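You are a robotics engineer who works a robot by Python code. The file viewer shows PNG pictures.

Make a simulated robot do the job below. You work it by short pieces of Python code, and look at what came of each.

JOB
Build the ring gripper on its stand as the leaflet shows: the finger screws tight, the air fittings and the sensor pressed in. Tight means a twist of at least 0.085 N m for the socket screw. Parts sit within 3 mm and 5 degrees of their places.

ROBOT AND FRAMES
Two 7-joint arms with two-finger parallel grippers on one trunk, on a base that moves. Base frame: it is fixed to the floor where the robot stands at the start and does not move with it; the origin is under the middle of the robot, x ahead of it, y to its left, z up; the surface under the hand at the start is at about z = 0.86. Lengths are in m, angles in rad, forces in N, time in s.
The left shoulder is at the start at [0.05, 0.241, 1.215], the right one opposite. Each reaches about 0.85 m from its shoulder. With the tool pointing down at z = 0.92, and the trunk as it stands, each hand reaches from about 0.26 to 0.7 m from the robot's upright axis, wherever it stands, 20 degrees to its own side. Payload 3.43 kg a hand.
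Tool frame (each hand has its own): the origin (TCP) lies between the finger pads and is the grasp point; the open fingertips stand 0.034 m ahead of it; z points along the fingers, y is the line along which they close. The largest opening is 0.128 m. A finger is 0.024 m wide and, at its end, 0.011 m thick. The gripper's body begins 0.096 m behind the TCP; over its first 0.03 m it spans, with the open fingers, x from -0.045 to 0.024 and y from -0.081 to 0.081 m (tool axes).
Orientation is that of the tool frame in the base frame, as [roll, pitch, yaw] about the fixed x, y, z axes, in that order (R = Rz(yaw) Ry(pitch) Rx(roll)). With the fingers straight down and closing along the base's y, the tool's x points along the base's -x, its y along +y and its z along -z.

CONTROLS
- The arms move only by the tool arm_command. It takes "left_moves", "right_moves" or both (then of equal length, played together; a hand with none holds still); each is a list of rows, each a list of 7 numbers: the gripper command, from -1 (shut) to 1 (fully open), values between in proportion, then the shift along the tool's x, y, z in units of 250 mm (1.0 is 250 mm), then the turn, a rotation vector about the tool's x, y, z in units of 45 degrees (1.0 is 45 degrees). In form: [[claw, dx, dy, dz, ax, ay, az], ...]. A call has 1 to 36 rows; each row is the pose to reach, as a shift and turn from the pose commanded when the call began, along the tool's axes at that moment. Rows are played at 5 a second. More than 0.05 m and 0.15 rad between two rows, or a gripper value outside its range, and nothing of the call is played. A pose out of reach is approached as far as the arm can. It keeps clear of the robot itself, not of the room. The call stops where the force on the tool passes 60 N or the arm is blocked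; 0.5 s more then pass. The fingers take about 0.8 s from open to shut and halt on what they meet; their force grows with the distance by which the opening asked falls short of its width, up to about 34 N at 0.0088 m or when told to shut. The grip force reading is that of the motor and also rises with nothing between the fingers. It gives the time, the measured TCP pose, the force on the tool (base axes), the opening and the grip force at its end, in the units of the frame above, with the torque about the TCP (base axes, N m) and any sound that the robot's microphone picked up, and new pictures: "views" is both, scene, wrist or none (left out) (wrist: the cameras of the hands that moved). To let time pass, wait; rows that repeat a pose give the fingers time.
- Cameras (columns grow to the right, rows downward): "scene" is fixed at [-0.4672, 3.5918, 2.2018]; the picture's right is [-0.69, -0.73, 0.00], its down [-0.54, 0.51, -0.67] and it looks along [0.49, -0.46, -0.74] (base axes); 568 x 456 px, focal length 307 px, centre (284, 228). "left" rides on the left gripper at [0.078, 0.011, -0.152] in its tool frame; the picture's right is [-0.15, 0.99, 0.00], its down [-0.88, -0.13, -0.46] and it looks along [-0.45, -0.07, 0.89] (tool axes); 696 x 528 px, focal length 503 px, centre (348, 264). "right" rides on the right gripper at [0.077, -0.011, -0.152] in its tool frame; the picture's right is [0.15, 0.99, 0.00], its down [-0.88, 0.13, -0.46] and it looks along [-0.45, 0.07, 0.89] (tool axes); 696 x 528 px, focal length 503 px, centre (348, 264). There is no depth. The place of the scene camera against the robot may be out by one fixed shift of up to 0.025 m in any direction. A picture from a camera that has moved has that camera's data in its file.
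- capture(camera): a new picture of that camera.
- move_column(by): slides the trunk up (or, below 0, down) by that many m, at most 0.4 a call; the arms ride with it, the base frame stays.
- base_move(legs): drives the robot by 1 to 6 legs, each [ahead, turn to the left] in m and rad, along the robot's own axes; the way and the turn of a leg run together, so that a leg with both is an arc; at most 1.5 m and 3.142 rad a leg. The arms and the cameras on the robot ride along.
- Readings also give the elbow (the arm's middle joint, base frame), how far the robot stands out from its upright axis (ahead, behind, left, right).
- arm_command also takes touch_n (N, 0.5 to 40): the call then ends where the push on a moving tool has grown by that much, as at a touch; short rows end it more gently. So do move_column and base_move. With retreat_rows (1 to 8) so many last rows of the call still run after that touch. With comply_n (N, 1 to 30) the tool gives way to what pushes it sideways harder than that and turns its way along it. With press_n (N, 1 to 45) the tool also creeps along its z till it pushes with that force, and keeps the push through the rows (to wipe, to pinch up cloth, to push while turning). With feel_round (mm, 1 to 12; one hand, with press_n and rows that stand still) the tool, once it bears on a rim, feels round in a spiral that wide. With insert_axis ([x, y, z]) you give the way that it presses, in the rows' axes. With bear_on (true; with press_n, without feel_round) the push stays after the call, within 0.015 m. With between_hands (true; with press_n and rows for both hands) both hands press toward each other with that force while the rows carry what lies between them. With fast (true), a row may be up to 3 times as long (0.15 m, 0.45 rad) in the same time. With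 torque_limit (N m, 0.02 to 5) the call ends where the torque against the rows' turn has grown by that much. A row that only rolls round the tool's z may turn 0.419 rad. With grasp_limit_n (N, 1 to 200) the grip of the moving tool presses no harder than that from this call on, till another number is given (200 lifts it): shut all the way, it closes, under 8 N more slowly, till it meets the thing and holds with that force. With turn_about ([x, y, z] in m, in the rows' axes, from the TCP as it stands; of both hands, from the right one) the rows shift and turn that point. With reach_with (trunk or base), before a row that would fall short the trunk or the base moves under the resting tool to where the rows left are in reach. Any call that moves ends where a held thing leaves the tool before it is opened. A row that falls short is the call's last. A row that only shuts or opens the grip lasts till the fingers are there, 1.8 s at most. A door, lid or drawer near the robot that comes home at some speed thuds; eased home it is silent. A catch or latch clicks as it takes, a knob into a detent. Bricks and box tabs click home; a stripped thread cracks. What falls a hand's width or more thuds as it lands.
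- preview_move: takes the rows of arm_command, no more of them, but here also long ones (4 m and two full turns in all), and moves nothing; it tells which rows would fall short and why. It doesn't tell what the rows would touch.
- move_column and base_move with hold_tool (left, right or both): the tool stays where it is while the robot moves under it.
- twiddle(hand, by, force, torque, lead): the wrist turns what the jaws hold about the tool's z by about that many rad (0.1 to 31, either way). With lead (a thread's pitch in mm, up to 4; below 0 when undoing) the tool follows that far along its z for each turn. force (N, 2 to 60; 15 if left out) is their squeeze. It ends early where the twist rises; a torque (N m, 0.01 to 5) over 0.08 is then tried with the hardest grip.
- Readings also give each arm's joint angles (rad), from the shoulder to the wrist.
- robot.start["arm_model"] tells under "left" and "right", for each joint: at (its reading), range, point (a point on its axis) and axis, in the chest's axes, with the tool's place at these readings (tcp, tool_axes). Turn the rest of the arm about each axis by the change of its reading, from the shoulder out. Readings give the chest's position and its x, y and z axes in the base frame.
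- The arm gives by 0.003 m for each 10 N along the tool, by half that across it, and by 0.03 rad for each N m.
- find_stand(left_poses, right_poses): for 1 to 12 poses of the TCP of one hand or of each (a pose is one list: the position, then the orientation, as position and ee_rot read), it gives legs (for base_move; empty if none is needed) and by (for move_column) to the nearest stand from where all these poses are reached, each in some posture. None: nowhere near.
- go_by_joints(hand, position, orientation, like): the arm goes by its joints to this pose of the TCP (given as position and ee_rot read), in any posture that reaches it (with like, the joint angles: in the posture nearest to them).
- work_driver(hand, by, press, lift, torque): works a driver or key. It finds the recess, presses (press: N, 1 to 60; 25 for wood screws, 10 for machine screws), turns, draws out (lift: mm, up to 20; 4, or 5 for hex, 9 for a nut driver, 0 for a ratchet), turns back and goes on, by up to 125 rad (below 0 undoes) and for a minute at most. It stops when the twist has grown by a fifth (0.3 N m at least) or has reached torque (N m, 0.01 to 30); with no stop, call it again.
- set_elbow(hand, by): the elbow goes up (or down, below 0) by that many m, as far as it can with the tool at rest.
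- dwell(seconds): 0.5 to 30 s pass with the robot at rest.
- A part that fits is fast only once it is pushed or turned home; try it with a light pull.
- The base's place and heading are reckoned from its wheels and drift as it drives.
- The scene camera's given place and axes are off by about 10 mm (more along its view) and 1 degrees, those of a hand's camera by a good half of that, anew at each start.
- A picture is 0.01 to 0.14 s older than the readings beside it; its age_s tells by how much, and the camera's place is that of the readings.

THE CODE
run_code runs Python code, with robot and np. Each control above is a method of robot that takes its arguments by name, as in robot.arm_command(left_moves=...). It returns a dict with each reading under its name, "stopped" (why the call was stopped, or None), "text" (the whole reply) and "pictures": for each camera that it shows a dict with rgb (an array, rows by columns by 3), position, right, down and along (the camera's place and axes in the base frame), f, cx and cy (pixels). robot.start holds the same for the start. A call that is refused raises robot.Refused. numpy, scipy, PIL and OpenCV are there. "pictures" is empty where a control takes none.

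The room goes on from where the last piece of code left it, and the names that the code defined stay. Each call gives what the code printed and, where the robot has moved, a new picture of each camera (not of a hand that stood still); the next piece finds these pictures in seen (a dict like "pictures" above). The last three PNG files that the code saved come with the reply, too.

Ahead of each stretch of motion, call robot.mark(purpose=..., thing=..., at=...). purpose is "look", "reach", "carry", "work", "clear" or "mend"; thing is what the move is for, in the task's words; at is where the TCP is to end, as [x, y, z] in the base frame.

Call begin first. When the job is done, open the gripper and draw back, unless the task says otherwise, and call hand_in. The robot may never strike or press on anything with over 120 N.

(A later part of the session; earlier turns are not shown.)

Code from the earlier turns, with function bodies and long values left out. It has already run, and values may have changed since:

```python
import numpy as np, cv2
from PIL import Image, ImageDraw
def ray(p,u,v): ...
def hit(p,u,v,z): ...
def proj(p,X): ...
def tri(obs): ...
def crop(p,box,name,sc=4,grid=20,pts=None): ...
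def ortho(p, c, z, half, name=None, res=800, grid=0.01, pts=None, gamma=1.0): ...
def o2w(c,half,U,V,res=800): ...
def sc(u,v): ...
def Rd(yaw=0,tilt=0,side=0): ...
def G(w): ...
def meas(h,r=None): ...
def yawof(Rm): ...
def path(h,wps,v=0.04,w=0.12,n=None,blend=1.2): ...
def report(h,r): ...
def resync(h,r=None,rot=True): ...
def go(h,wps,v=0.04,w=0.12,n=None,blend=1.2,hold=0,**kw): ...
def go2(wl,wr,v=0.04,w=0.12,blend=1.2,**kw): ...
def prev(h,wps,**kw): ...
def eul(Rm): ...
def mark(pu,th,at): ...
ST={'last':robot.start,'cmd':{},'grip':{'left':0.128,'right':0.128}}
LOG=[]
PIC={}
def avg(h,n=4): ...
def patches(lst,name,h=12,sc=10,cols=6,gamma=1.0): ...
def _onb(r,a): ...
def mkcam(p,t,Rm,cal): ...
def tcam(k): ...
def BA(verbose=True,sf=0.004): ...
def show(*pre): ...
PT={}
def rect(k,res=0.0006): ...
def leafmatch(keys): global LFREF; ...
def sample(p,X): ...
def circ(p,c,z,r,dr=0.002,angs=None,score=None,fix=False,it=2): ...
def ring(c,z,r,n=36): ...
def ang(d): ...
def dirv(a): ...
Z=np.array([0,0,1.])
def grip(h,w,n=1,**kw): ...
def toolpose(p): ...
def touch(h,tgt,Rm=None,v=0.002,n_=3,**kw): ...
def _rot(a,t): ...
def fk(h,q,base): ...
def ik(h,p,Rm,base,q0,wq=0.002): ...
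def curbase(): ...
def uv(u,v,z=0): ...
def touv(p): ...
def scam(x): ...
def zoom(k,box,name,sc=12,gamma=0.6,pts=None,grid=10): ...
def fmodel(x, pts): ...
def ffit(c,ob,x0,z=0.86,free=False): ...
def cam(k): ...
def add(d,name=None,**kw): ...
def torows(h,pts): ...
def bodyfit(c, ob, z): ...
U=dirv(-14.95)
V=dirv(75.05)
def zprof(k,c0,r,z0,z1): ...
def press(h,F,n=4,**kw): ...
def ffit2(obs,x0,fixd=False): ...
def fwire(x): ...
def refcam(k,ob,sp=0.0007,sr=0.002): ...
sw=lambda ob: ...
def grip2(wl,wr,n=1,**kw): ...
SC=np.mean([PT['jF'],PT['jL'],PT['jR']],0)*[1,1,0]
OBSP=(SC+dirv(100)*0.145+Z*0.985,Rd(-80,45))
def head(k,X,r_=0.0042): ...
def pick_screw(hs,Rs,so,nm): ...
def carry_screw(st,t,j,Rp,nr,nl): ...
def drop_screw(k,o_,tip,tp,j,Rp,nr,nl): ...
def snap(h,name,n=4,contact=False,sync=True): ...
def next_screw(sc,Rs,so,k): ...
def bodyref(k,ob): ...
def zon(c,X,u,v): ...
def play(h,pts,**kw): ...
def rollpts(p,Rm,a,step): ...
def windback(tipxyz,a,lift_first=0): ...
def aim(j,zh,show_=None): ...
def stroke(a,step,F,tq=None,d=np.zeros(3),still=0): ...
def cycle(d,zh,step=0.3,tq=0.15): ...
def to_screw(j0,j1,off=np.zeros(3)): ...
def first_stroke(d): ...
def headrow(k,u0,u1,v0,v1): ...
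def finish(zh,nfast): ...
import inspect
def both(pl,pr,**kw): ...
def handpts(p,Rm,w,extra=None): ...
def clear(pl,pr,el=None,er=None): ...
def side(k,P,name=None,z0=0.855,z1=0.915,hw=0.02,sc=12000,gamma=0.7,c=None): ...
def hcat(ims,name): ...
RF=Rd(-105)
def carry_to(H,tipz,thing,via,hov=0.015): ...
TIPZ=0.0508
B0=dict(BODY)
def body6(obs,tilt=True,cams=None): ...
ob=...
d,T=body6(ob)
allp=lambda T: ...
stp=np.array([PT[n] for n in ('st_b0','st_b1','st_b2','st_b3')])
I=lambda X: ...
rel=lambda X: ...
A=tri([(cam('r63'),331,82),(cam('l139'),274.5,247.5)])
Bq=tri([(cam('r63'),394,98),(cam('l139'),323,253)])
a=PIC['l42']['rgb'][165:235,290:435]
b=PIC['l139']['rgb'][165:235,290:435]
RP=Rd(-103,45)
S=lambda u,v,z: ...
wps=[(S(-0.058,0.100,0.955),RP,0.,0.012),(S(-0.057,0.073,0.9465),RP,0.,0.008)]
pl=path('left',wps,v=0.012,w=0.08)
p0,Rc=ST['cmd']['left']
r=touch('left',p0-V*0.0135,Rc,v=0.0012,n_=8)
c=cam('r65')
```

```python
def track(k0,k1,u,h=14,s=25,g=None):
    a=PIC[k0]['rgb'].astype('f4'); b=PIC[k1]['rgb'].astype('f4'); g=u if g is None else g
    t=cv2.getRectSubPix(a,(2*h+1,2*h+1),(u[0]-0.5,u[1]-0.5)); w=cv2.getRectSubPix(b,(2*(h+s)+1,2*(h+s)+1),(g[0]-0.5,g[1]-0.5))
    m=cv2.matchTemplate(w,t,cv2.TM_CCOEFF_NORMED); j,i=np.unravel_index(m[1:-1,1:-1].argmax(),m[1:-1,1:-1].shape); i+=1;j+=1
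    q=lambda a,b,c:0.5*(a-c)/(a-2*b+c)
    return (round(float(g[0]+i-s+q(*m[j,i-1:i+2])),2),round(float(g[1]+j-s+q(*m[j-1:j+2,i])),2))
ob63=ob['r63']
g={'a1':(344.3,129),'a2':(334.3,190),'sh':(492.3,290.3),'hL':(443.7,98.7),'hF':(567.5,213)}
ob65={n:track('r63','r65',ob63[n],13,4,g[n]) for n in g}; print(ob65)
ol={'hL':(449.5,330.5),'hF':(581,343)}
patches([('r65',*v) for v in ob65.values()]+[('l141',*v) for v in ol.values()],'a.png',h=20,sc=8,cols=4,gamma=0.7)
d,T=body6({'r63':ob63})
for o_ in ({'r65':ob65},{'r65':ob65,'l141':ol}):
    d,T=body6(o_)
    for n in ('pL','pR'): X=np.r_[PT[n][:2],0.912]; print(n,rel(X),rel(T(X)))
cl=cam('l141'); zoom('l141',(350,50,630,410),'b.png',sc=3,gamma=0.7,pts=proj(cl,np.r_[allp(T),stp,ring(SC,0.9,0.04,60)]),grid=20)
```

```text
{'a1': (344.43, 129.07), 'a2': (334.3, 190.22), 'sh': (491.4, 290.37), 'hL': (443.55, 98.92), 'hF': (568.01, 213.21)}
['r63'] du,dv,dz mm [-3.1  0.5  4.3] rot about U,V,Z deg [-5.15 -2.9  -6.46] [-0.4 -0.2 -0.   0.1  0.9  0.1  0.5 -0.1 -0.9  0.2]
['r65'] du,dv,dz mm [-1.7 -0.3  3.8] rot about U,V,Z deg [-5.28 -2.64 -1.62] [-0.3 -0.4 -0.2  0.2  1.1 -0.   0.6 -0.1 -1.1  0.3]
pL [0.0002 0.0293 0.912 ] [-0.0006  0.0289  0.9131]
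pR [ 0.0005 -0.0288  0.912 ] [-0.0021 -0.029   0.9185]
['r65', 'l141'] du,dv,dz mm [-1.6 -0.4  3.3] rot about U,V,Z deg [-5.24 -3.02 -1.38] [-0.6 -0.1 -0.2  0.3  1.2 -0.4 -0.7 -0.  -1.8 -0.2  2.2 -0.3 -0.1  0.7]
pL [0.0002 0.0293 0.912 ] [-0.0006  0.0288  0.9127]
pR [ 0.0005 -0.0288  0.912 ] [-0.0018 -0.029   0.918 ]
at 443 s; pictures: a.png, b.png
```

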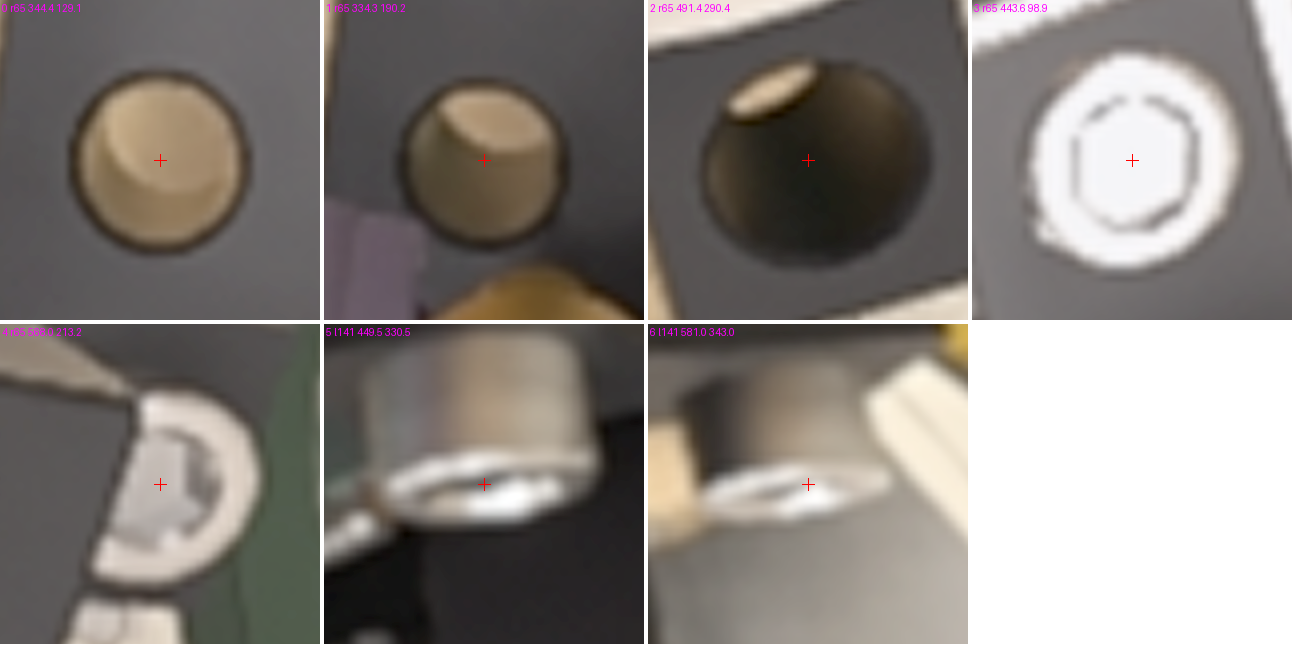

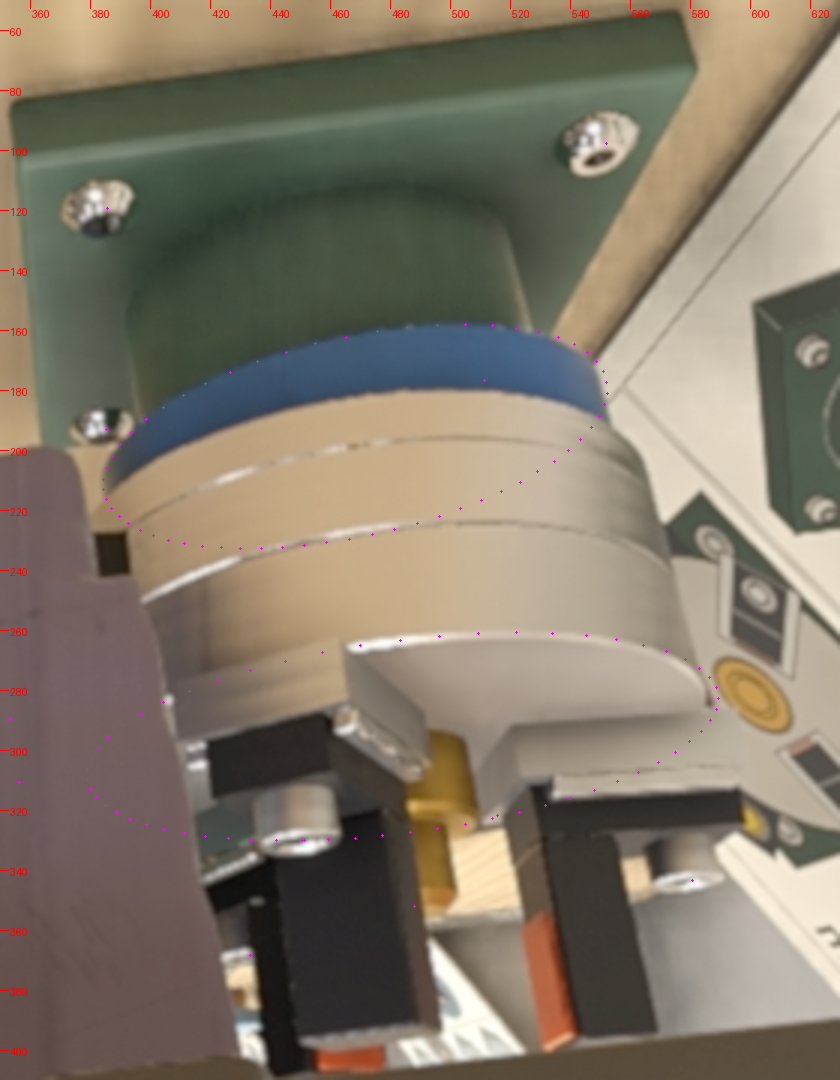

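```python
p0,Rc=ST['cmd']['left']; print(rel(p0),rel(meas('left')[0]))
r=touch('left',p0-V*0.0025,Rc,v=0.0007,n_=6); print([l for l in r['text'].split('\n') if 'sound' in l or 'heard' in l or 'click' in l or 'thud' in l])
snap('left','l142',contact=True); snap('right','r66'); c=cam('r66')
zoom('r66',(290,10,600,330),'a.png',sc=3,gamma=0.8,pts=proj(c,np.r_[allp(I),stp]),grid=20)
ob66={n:track('r65','r66',ob65[n],13,18) for n in ob65}; print(ob66)
d,T=body6({'r66':ob66})
for n in ('pL','pR'): X=np.r_[PT[n][:2],0.912]; print(n,rel(X),rel(T(X)))
```

```text
[-0.0567  0.0609  0.9457] [-0.0569  0.062   0.9459]
left t 444.5 pos [0.4703 0.1971 0.9475] yaw -102.9 z [-0.157 -0.691 -0.705] F [0.5, 0.3, 0.1] T [0.01, 0.02, 0.03] w 0.0 gf 23.1 stop None
   q [1.129, 1.028, -1.307, 1.819, 2.044, -1.134, -1.189] cmd-meas [ 2.5  0.2 -1.8] chest [0.061, 0.067, 1.2078]
    ["left joints allow a turn about the tool's z of: [1.92, -4.712]"]
[]
   l142 est [0.4705 0.1961 0.9471] est-cmd [-2.3 -1.2  1.4] [-4.8  2.5  0.6] est-meas [ 0.2 -1.  -0.4]
   r66 est [0.4553 0.1267 1.0117] est-cmd [-0. -0. -0.] [-0.1  0.1  0. ] est-meas [-0.7  0.7 -0.8]
{'a1': (349.52, 141.65), 'a2': (313.75, 197.27), 'sh': (494.96, 277.19), 'hL': (447.77, 115.94), 'hF': (571.26, 215.88)}
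['r66'] du,dv,dz mm [-8.5  8.4 12.2] rot about U,V,Z deg [5.66 5.05 1.01] [-13.2  -4.4  15.6   2.3  -3.5   1.1   1.2   0.1   0.1   1.2]
pL [0.0002 0.0293 0.912 ] [-0.0087  0.0376  0.9271]
pR [ 0.0005 -0.0288  0.912 ] [-0.0076 -0.0202  0.9213]
at 445 s; pictures: scene, left, a.png
```

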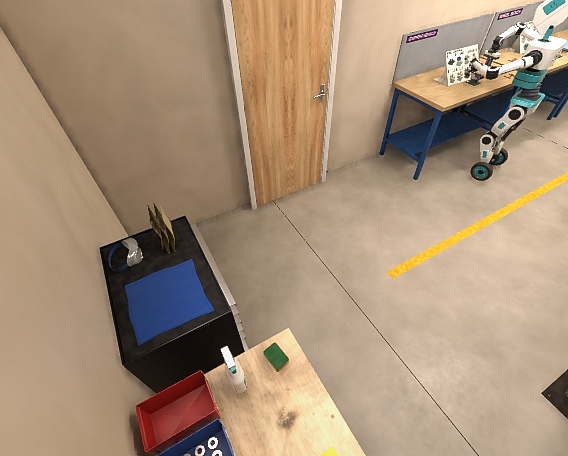

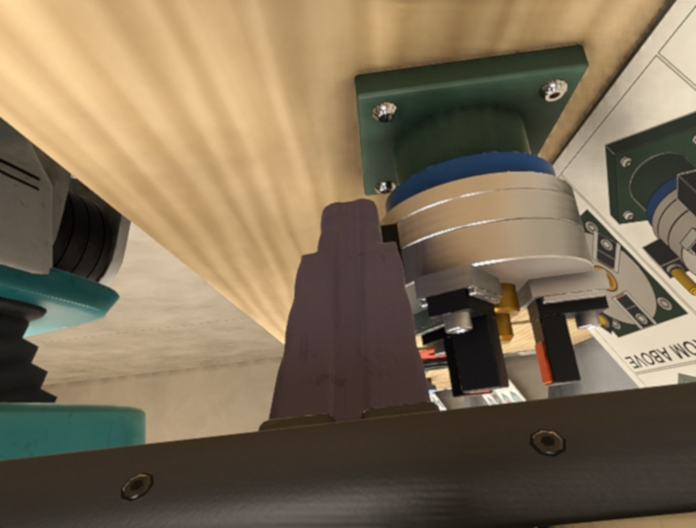

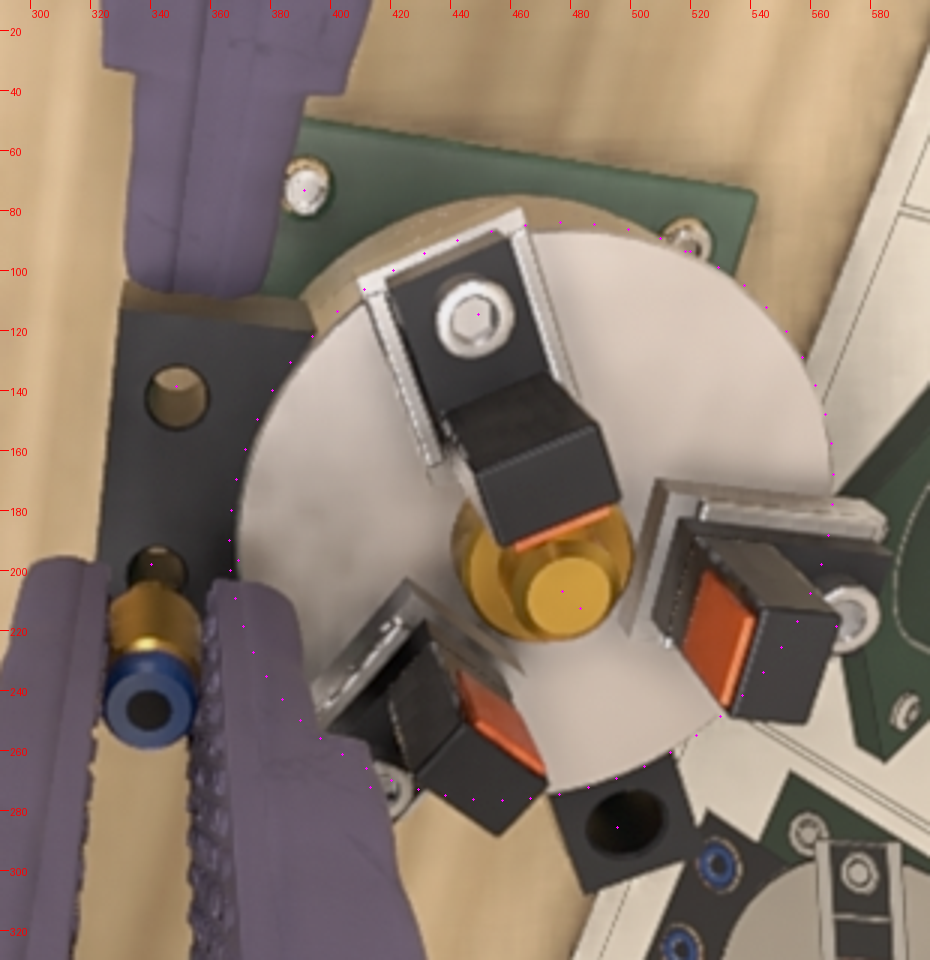

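```python
p0,Rc=ST['cmd']['left']
mark('clear','body of the ring gripper',OBSP[0])
r=go('left',[(p0+V*0.025,Rc,0.,0.01),(S(-0.058,0.105,0.96),Rd(-98,45),0.03,0.015),(OBSP[0],OBSP[1],0.128,0.015)],v=0.015,w=0.08)
snap('left','l143'); snap('right','r67'); c=cam('r67'); cl=cam('l143')
ob67={'a1':(349.2,142),'sh':(498.6,283.2),'hL':(448.2,115.7),'hF':(571.3,215.6),'ctr':(479.3,208)}
patches([('r67',*v) for v in ob67.values()],'c.png',h=20,sc=7,cols=5,gamma=0.6)
d,T=body6({'r67':ob67}); d,T=body6({'r67':ob67},False)
zoom('l143',(235,95,465,370),'b.png',sc=4,gamma=0.7,pts=proj(cl,np.r_[allp(T),stp]),grid=20)
zoom('r67',(290,100,400,270),'a.png',sc=6,gamma=0.5,pts=proj(c,np.r_[ring(T(B0['a1']),0.944,0.0045,12),ring(T(B0['a2']),0.944,0.0045,12)]),grid=20)
```

```text
left t 447.1 pos [0.4903 0.2703 0.9855] yaw -80.5 z [ 0.114 -0.696 -0.709] F [0.5, -0.6, 0.5] T [-0.03, 0.02, 0.0] w 0.1278 gf 0.0 stop None
   q [1.117, 1.318, -1.23, 1.965, 2.042, -0.986, -0.946] cmd-meas [-2.9 -1.3 -0.5] chest [0.061, 0.0669, 1.2078]
    ["left joints allow a turn about the tool's z of: [2.094, -4.014]"]
   l143 est [0.4897 0.2695 0.9848] est-cmd [ 2.3  0.5 -0.2] [ 2.8  4.5 -5.6] est-meas [-0.6 -0.8 -0.7]
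   r67 est [0.4553 0.1266 1.0117] est-cmd [-0.  -0.1 -0. ] [-0.1  0.1 -0. ] est-meas [-0.7  0.7 -0.8]
['r67'] du,dv,dz mm [ 0.1  0.5 -0.3] rot about U,V,Z deg [0.57 0.59 1.61] [-0.6 -0.2  0.7  0.1  0.5  0.5 -0.5  0.4 -0.  -0.9]
['r67'] du,dv,dz mm [ 0.6  0.  -0.4] rot about U,V,Z deg [0.   0.   1.57] [-0.3 -0.2  1.2  1.2  0.  -0.1 -0.4  0.6 -0.3 -1.2]
at 447 s; pictures: scene, left, c.png, b.png, a.png
```

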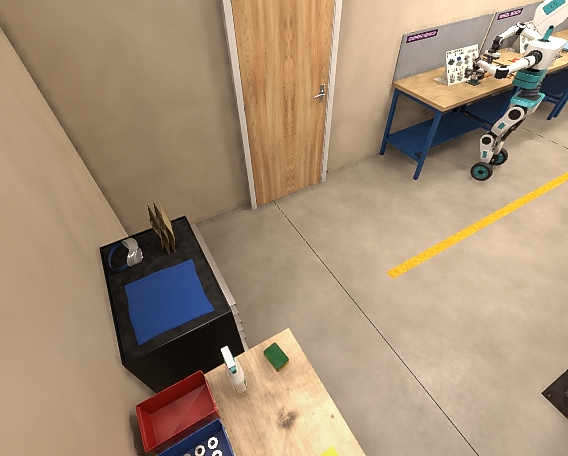

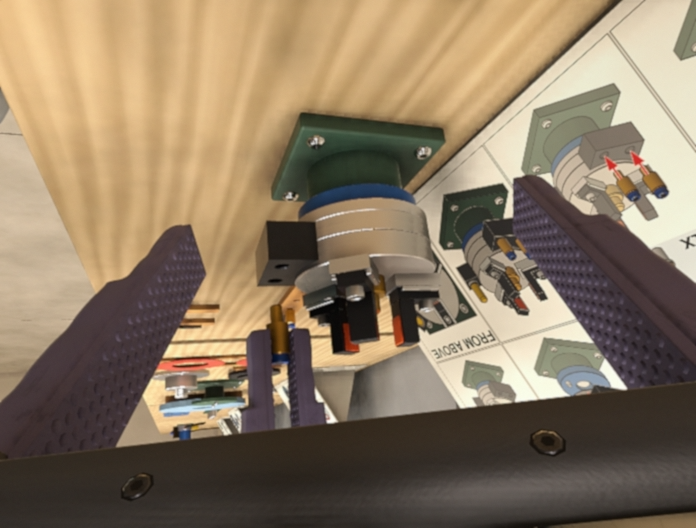

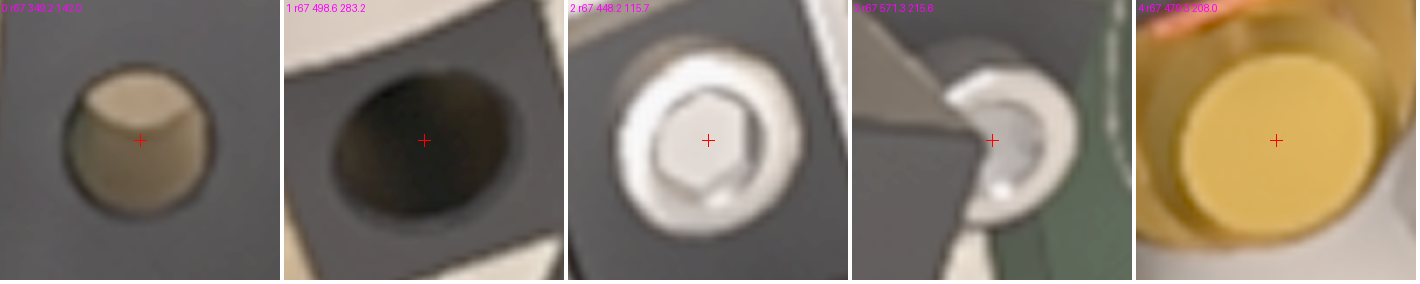

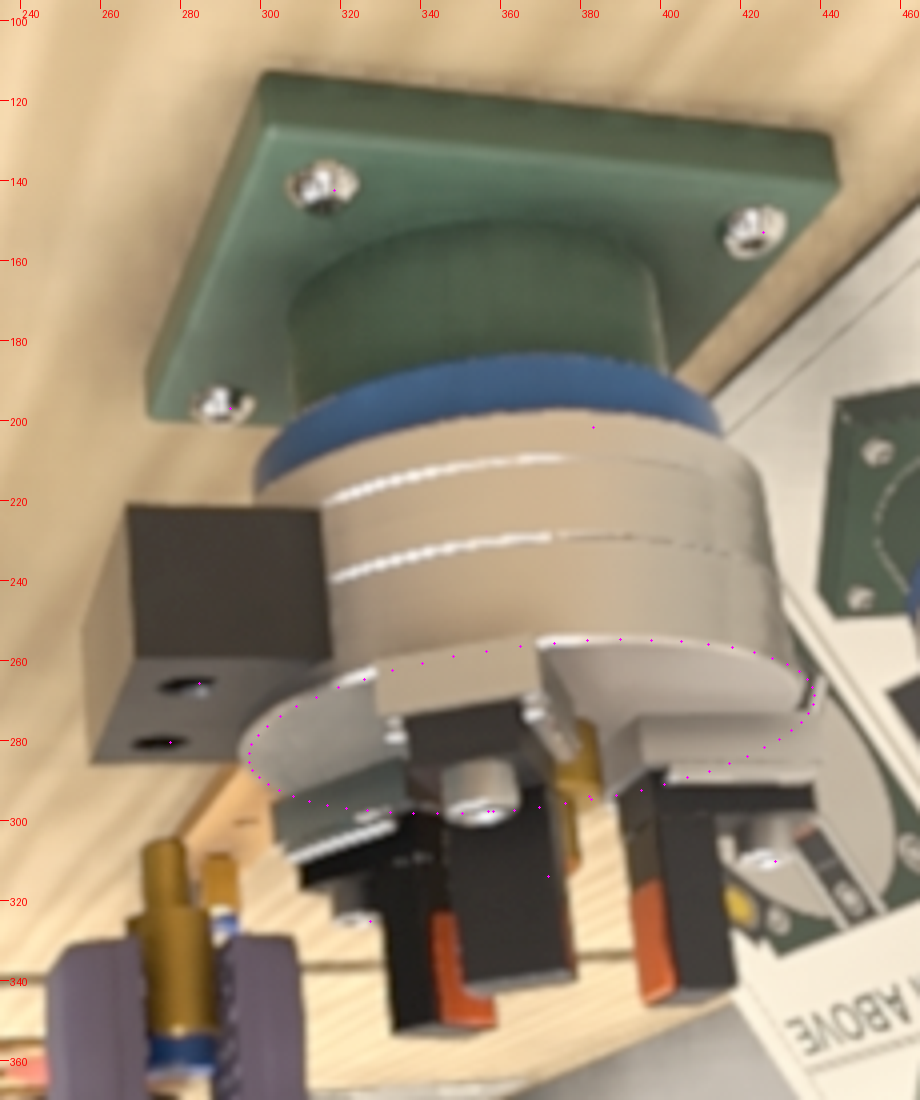

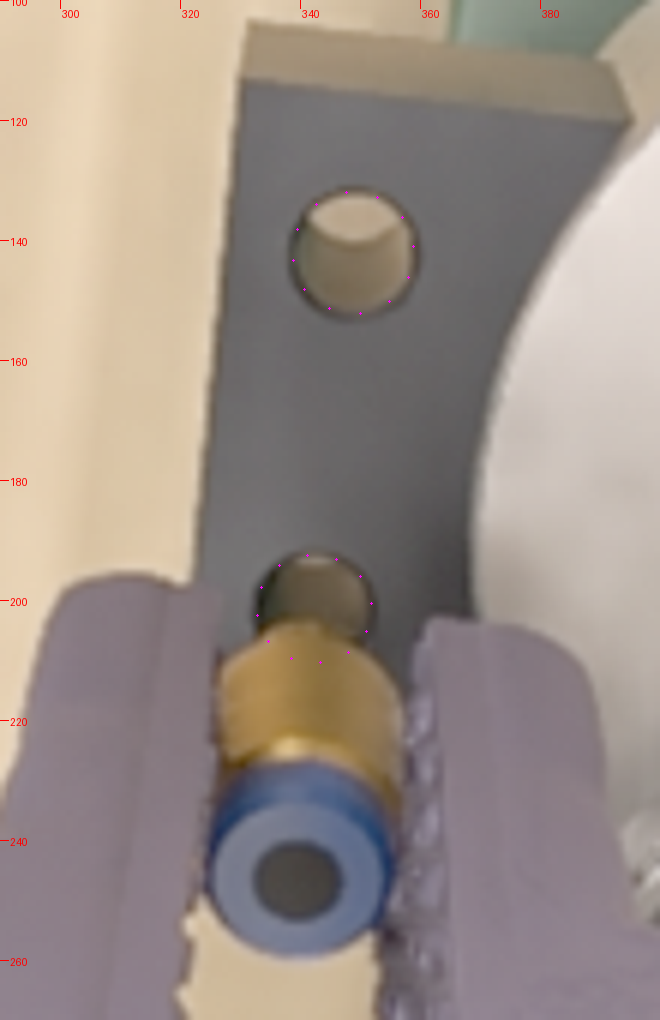

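```python
print([(r['time_s'],r['right_gripper_width'],r['right_ft_force'][2]) for r in LOG if r['right_ft_force'][2]<-1.8 and r['right_gripper_force']>5][:14])
c=cam('r67')
print('L post',[rel(hit(c,*q,0.992)) for q in [(449.5,165.7),(489,150.3),(496.5,176),(457,192)]])
print('F post',[rel(hit(c,*q,0.992)) for q in [(546,208),(571,210),(558,250.5),(533,249)]])
for yaw,tilt in [(-105,85),(-100,85),(-100,88),(-95,85),(-105,80)]:
    RB=Rd(yaw,tilt); tipe=S(0.006,0.0,0.992); tb=tipe-RB@np.array([0.012,0,0.034])
    wps=[(S(-0.02,0.10,1.02),Rd(-92,68),0.06,0.02),(tb+Z*0.012+V*0.02,RB,0.016,0.015),(tb+Z*0.008,RB,0.016,0.01)]
    print(yaw,tilt,rel(tb)); r=prev('left',wps); pl=path('left',wps,v=0.02,w=0.1)
    clear(pl,[(*ST['cmd']['right'],0.013)])
    for H in ('a1','a2','sh'): clear([(tb,RB,0.016)],[(np.r_[B0[H][:2],0.984],RF,0.024)])
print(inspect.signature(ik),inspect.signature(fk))
```

```text
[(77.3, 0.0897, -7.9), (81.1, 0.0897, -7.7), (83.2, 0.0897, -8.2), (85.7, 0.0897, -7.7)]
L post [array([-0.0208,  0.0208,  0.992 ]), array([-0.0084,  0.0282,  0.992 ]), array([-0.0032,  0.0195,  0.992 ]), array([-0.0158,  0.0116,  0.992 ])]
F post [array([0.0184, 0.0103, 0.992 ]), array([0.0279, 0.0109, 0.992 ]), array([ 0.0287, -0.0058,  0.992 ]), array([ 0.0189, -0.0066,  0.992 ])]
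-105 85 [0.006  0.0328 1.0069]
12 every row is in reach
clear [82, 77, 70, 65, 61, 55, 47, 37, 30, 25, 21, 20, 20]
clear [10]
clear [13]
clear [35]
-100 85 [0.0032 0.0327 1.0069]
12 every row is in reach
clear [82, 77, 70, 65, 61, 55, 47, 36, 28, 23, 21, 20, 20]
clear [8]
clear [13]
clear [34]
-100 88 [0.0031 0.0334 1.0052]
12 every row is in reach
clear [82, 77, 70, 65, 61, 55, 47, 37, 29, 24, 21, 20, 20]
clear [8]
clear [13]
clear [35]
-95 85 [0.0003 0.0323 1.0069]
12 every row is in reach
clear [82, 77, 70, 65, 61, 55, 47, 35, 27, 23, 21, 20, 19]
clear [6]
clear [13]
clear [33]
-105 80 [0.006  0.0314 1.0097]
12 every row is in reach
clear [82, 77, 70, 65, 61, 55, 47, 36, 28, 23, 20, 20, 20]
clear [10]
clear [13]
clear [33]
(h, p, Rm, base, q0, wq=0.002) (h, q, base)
at 447 s; pictures: scene
```

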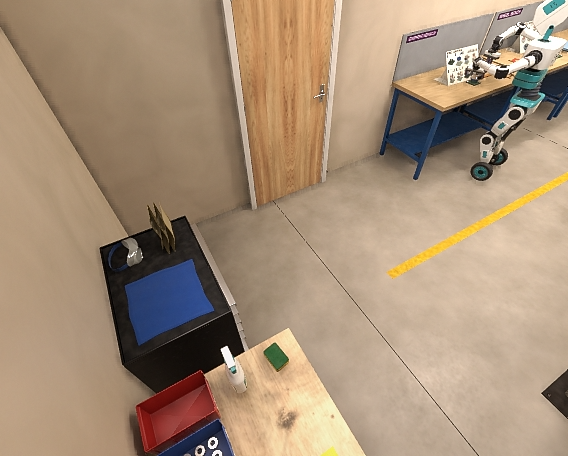

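```python
RB=Rd(-105,86); tipe=S(0.007,-0.001,0.992); tb=tipe-RB@np.array([0.012,0,0.034])
wps=[(S(-0.02,0.10,1.022),Rd(-92,68),0.06,0.02),(tb+Z*0.014+V*0.025,RB,0.022,0.015),(tb+Z*0.009,RB,0.022,0.01)]
pl=path('left',wps,v=0.02,w=0.1); print([rel(a[0]+a[1]@np.array([0.012,0,0.034])).round(3).tolist() for a in pl])
mark('reach','body of the ring gripper (to hold it down)',tb)
r=go('left',wps,v=0.02,w=0.1); print(r['left_elbow'])
snap('left','l144'); snap('right','r68'); c=cam('r68'); cl=cam('l144')
tip=cl['t']+np.array([[0.012,y,0.034] for y in (-0.02,-0.011,0.011,0.02)])@cl['R'].T; print([rel(t) for t in tip])
zoom('r68',(290,10,600,330),'a.png',sc=3,gamma=0.8,pts=proj(c,np.r_[tip,allp(T)]),grid=20)
```

```text
[[-0.051, 0.116, 0.954], [-0.046, 0.111, 0.96], [-0.038, 0.102, 0.969], [-0.03, 0.092, 0.978], [-0.022, 0.083, 0.988], [-0.015, 0.072, 0.995], [-0.009, 0.061, 1.0], [-0.003, 0.049, 1.002], [0.002, 0.037, 1.004], [0.005, 0.026, 1.005], [0.007, 0.015, 1.004], [0.007, 0.007, 1.002], [0.007, 0.001, 1.001], [0.007, -0.001, 1.001]]
left t 450.2 pos [0.5279 0.1549 1.0147] yaw -105.0 z [-0.258 -0.963 -0.076] F [-0.6, 0.6, 0.6] T [0.01, -0.01, 0.02] w 0.0221 gf 0.1 stop None
   q [0.815, 0.705, -0.873, 1.309, 2.501, -1.4, -1.571] cmd-meas [-0.3  0.5  0.6] chest [0.061, 0.0669, 1.2081]
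    ["left joints allow a turn about the tool's z of: [1.571, -4.712]"]
[0.31, 0.4942, 1.0477]
   l144 est [0.5282 0.1548 1.0146] est-cmd [ 0.6 -0.6 -0.7] [ 3.9 -0.8  0. ] est-meas [ 0.3 -0.1 -0.1]
   r68 est [0.4552 0.1267 1.0115] est-cmd [-0.1  0.1 -0.1] [-0.   0.1  0. ] est-meas [-0.7  0.6 -0.8]
[array([-0.0123, -0.0014,  1.0002]), array([-0.0033, -0.0014,  1.0002]), array([ 0.0187, -0.0014,  1.0002]), array([ 0.0277, -0.0014,  1.0002])]
at 450 s; pictures: scene, left, a.png
```

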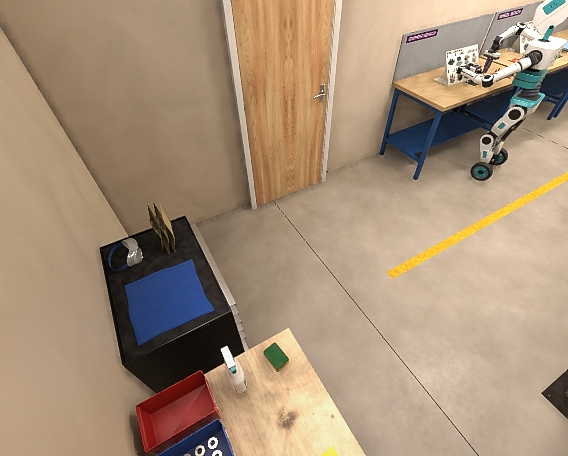

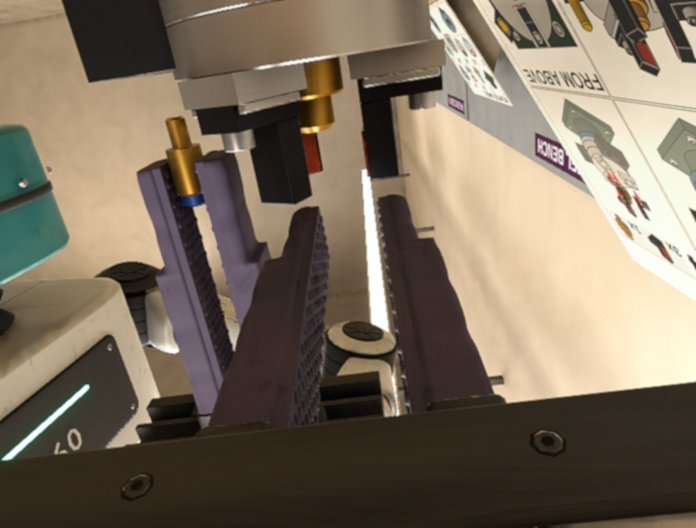

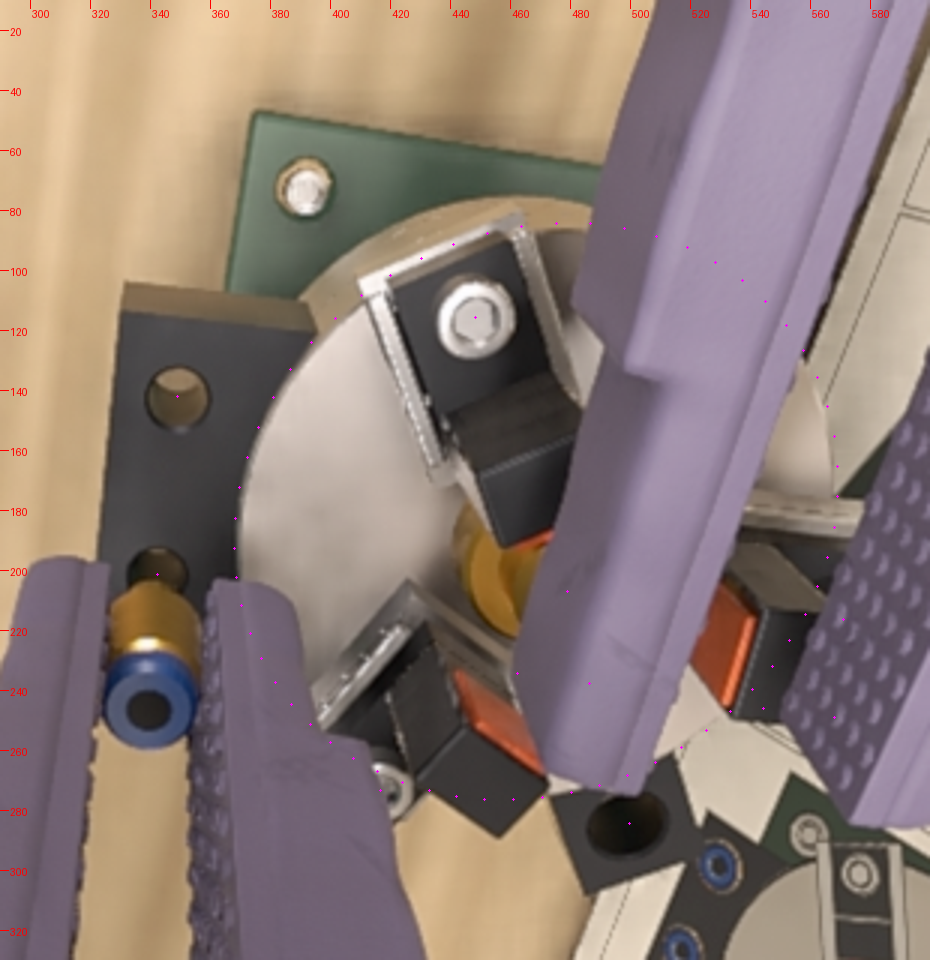

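```python
p0,Rc=ST['cmd']['left']
mark('work','body of the ring gripper (hold it down)',p0-Z*0.008)
r=touch('left',p0-Z*0.011,Rc,v=0.002,n_=3)
ax=(ST['cmd']['left'][1].T@(-Z)).round(4).tolist(); print(ax)
r=press('left',15,3,insert_axis=ax,bear_on=True); print(r['text'][-400:])
snap('left','l145',contact=True); snap('right','r69'); c=cam('r69'); cl=cam('l145')
print({n:track('r68','r69',ob67[n],13,5) for n in ('a1','hL','sh')},ob67)
zoom('l145',(60,0,460,260),'a.png',sc=3,gamma=0.7,grid=20)
o=circ(c,T(B0['a1'])[:2],0.9437,0.0044,0.0008,score=(-1,-1,-1),it=3); print(o,T(B0['a1']),T(B0['a2']),c['t'])
```

```text
left t 452.4 pos [0.5271 0.155  1.006 ] yaw -104.9 z [-0.257 -0.964 -0.07 ] F [0.8, -0.3, 0.7] T [-0.02, -0.02, -0.03] w 0.0221 gf 0.0 stop stopped in row 7 (left hand): the force on the tool changed by as much as was asked; the commanded pose now lies on the row's line, as far along as the tool got
   q [0.801, 0.695, -0.871, 1.288, 2.494, -1.41, -1.593] cmd-meas [ 1.1 -0.2 -2.4] chest [0.0609, 0.067, 1.2081]
    ["left joints allow a turn about the tool's z of: [1.571, -4.712]", "stopped in row 7 (left hand): the force on the tool changed by as much as was asked; the commanded pose now lies on the row's line, as far along as the tool got"]
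   RESYNC
[0.9975, 0.0001, 0.0711]
left t 453.2 pos [0.5277 0.1544 1.0047] yaw -105.0 z [-0.258 -0.965 -0.051] F [-1.4, 1.0, 13.7] T [-0.47, -0.02, -0.01] w 0.0214 gf 0.0 stop None
   q [0.791, 0.681, -0.862, 1.267, 2.503, -1.421, -1.62] cmd-meas [0.5 0.4 1.3] chest [0.0597, 0.0679, 1.2083]
    ["left joints allow a turn about the tool's z of: [1.571, -4.712]"]
17, -1.731, 1.552, -1.3, 1.424, 0.162]
right_elbow: [0.4065, -0.1674, 1.2861]
left joints allow a turn about the tool's z of: [1.571, -4.712]
trunk travel left (down, up): [-0.379, 0.023]
robot x, y, heading: [0.065, 0.0675, -0.024]
stands out: [0.562, 0.28, 0.496, 0.294]
chest position: [0.0597, 0.0679, 1.2083]
chest axes: [[0.9997, -0.0249, 0.0011], [0.0249, 0.9997, 0.0], [-0.0011, 0.0001, 1.0]]
   l145 est [0.5279 0.1543 1.005 ] est-cmd [-0.3 -0.5  7.3] [-23.7  -8.9  -0.9] est-meas [ 0.2 -0.1  0.3]
   r69 est [0.4541 0.1274 1.0115] est-cmd [-1.1  0.7  0. ] [ 0.1 -1.3 -0.6] est-meas [ 0.1 -0.2  0.1]
{'a1': (350.81, 142.04), 'hL': (450.11, 115.66), 'sh': (493.46, 278.54)} {'a1': (349.2, 142), 'sh': (498.6, 283.2), 'hL': (448.2, 115.7), 'hF': (571.3, 215.6), 'ctr': (479.3, 208)}
(array([0.4616, 0.153 ]), 0.00425, 3e-05) [0.4617 0.1526 0.9432] [0.4554 0.1252 0.9434] [0.4541 0.1274 1.0115]
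at 453 s; pictures: scene, left, a.png
```

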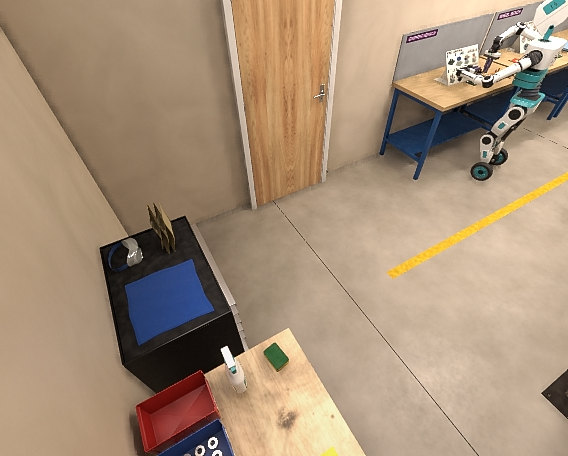

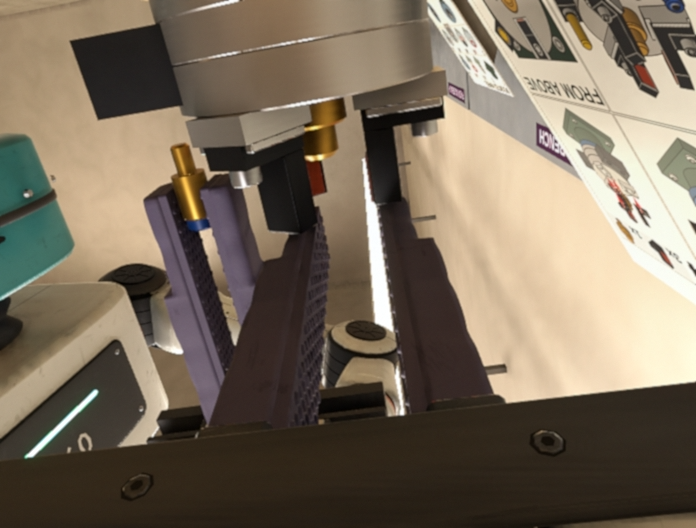

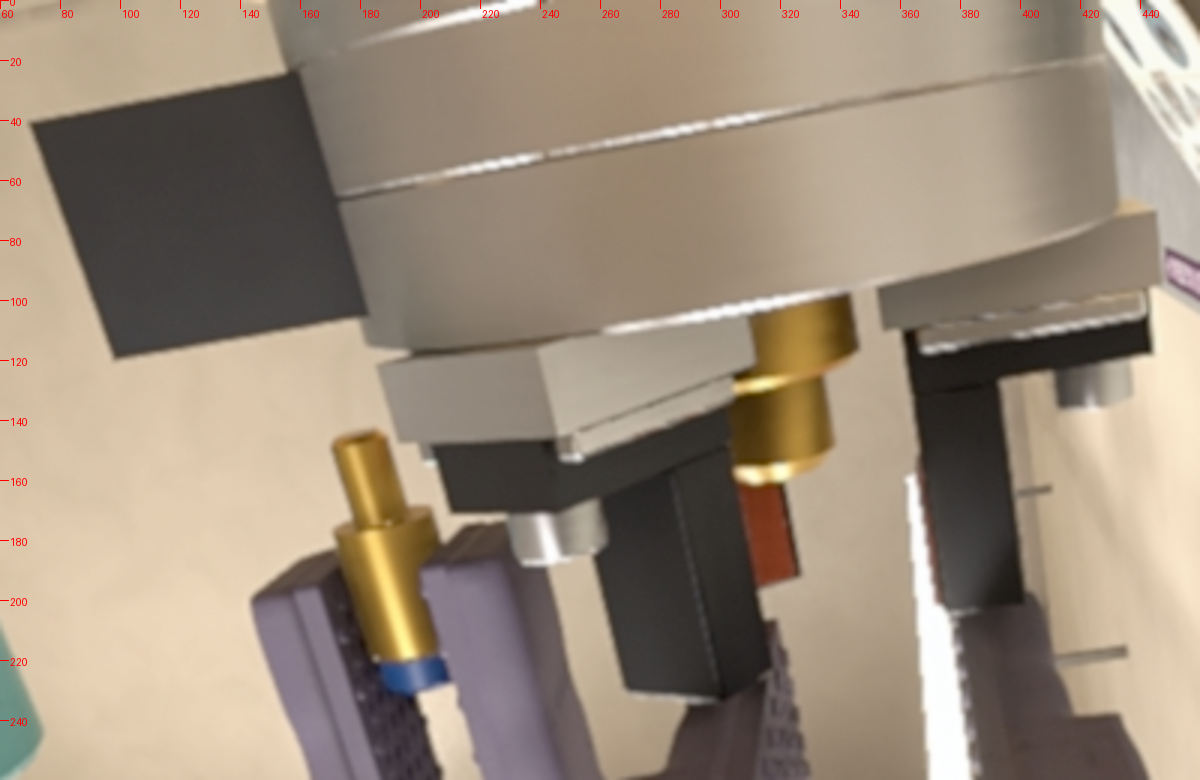

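```python
DA=T(B0['a2'])-T(B0['a1']); A1=np.r_[o[0],0.9437]; A2=A1+DA*[1,1,0]
mark('carry','air fitting',np.r_[A2[:2],0.9845])
r=go('right',[(np.r_[A2[:2],0.9975],RF,0.,0.005)],v=0.005,blend=0.6); print(r['left_ft_force'])
snap('right','r70'); c=cam('r70')
o=circ(c,A1[:2],0.9437,0.0043,0.001,score=(-1,-1,-1),it=3); tipw=c['t']+c['R']@np.array([0,0,TIPZ]); e=o[0]+DA[:2]-tipw[:2]; print(o,tipw,'hole-tip',(e*1e3).round(2))
snap('left','l146',contact=True,sync=False); side('l146',np.r_[o[0]+DA[:2],0.944],'a.png',z0=0.93,z1=0.985,hw=0.03,gamma=0.7)
```

```text
right t 454.5 pos [0.4551 0.1257 0.998 ] yaw -105.1 z [-0.002  0.002 -1.   ] F [0.1, 0.3, -0.7] T [-0.01, 0.01, 0.02] w 0.0126 gf 33.7 stop None
   q [1.812, 0.021, -1.751, 1.559, -1.321, 1.403, 0.162] cmd-meas [ 0.2 -0.  -0.5] chest [0.0596, 0.0679, 1.2081]
    ["right joints allow a turn about the tool's z of: [3.142, -3.142]"]
[-1.2, 2.0, 15.0]
   r70 est [0.4554 0.1259 0.9975] est-cmd [0.1 0.2 0. ] [ 0.2  1.2 -0.8] est-meas [ 0.3  0.2 -0.5]
(array([0.4616, 0.1535]), 0.00426, 3e-05) [0.4553 0.1259 0.9467] hole-tip [0.05 0.25]
   l146 est [0.5277 0.1542 1.0046] est-cmd [-0.3 -0.  -0.4] [-3.6 -1.1 -1.1] est-meas [-0.  -0.2  0.1]
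at 455 s; pictures: scene, right, a.png
```

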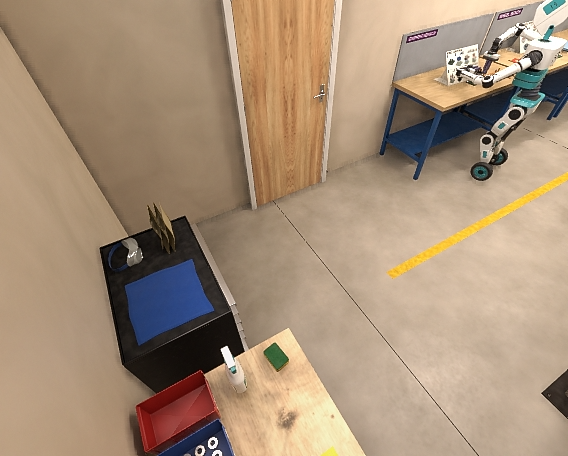

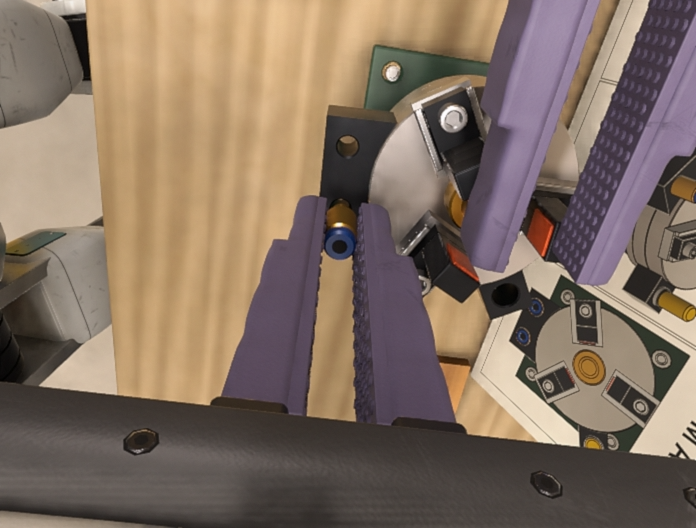

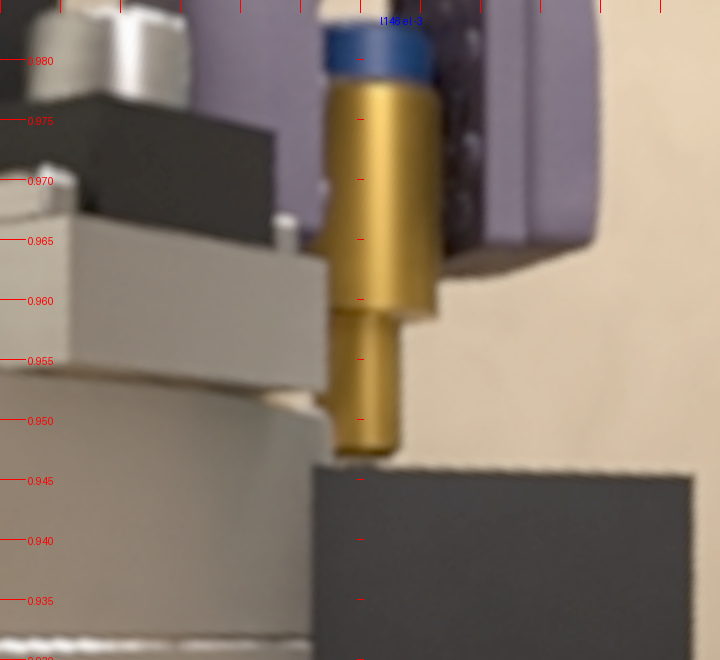

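```python
p0,Rc=ST['cmd']['right']
mark('work','air fitting (press in)',np.r_[p0[:2],0.9825])
def snd(r): print('   left F',r['left_ft_force'],r['left_position'],[l for l in r['text'].split('\n') if not any(l.startswith(s) for s in ('left','right','time','trunk','robot','stands','chest'))])
r=touch('right',np.r_[p0[:2]+e,0.9815],Rc,v=0.002,n_=4); snd(r)
snap('right','r71',contact=True); snap('left','l147',contact=True,sync=False); A2=np.r_[o[0]+DA[:2],0.944]; side('l147',A2,'a.png',z0=0.93,z1=0.985,hw=0.03,gamma=0.7)
```

```text
right t 457.1 pos [0.4554 0.1257 0.9833] yaw -105.1 z [-0.002  0.004 -1.   ] F [-0.5, 0.2, 1.6] T [0.01, 0.04, -0.04] w 0.0126 gf 34.0 stop stopped in row 9 (right hand): the force on the tool changed by as much as was asked; the commanded pose now lies on the row's line, as far along as the tool got
   q [1.791, 0.019, -1.768, 1.562, -1.344, 1.381, 0.168] cmd-meas [ 0.   0.4 -1.8] chest [0.0595, 0.0679, 1.2081]
    ["right joints allow a turn about the tool's z of: [3.142, -3.142]", "stopped in row 9 (right hand): the force on the tool changed by as much as was asked; the commanded pose now lies on the row's line, as far along as the tool got"]
   RESYNC
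   left F [-1.3, 2.0, 14.7] [0.5277, 0.1544, 1.0045] ["stopped in row 9 (right hand): the force on the tool changed by as much as was asked; the commanded pose now lies on the row's line, as far along as the tool got"]
   r71 est [0.4545 0.1254 0.9837] est-cmd [-1.  -0.8  0.4] [ 2.2  1.  -0.8] est-meas [-0.9 -0.3  0.4]
   l147 est [0.5277 0.1542 1.0046] est-cmd [-0.2 -0.1 -0.4] [-3.4 -1.1  0. ] est-meas [-0.  -0.2  0.1]
at 457 s; pictures: scene, right, a.png
```

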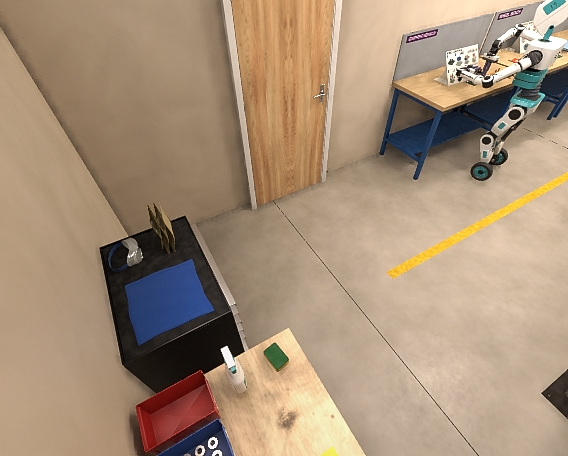

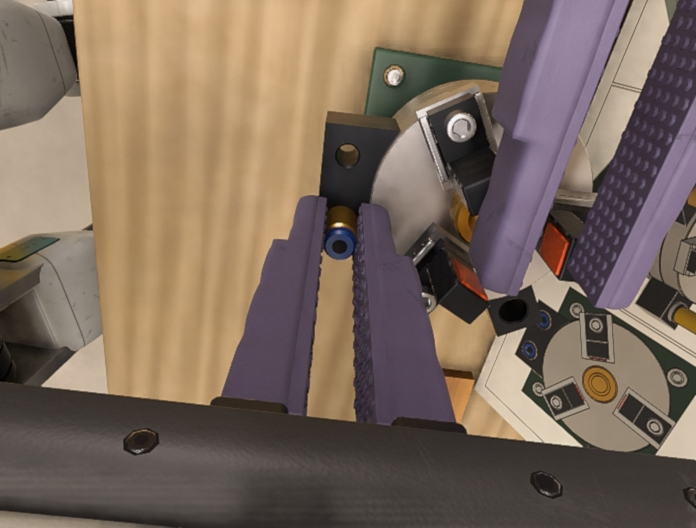

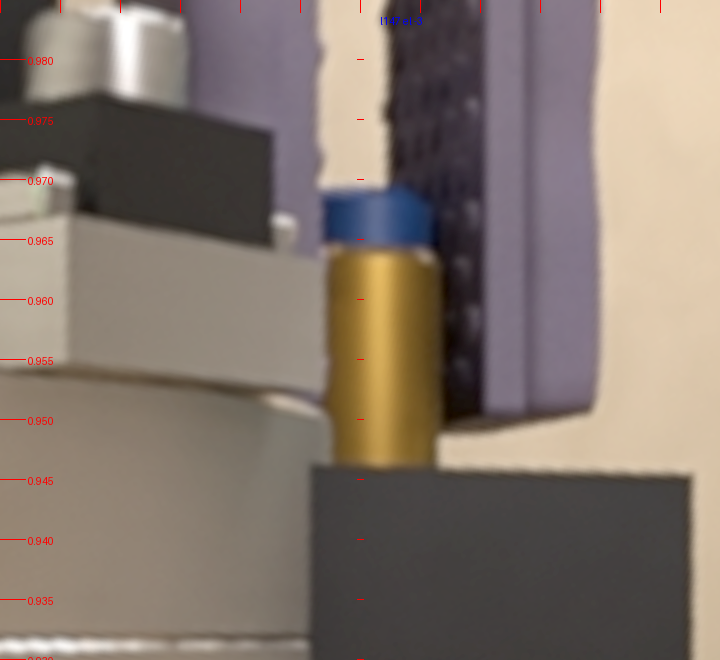

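```python
z0=meas('right')[0][2]
r=press('right',20,6); snd(r)
snap('right','r72',contact=True,sync=False); snap('left','l148',contact=True,sync=False); side('l148',A2,'a.png',z0=0.93,z1=0.985,hw=0.03,gamma=0.7)
print(track('r70','r71',(339.7,246.7),12,4),track('r70','r72',(339.7,246.7),12,4)); print(ST['cmd']['right'][0])
```

```text
right t 458.5 pos [0.4551 0.1242 0.9828] yaw -105.1 z [ 0.001 -0.    -1.   ] F [-2.9, -2.6, 19.1] T [-0.15, 0.1, 0.01] w 0.0126 gf 34.4 stop None
   q [1.787, 0.014, -1.77, 1.557, -1.346, 1.382, 0.168] cmd-meas [-0.6  1.2  0.9] chest [0.0596, 0.0668, 1.2068]
    ["right joints allow a turn about the tool's z of: [2.967, -3.142]", 'heard: snap']
   left F [1.1, 1.9, 14.4] [0.5275, 0.1543, 1.0046] ['heard: snap']
   r72 est [0.4552 0.1247 0.9827] est-cmd [ 0.8 -0.7  8.9] [-2.7 -1.7 -0.7] est-meas [ 0.1  0.5 -0.1]
   l148 est [0.5274 0.1538 1.0048] est-cmd [-0.6 -0.5 -0.2] [-1.6 -1.4  1.3] est-meas [-0.1 -0.5  0.2]
(339.63, 246.74) (339.62, 246.73)
[0.4544 0.1254 0.9738]
at 459 s; pictures: scene, a.png
```

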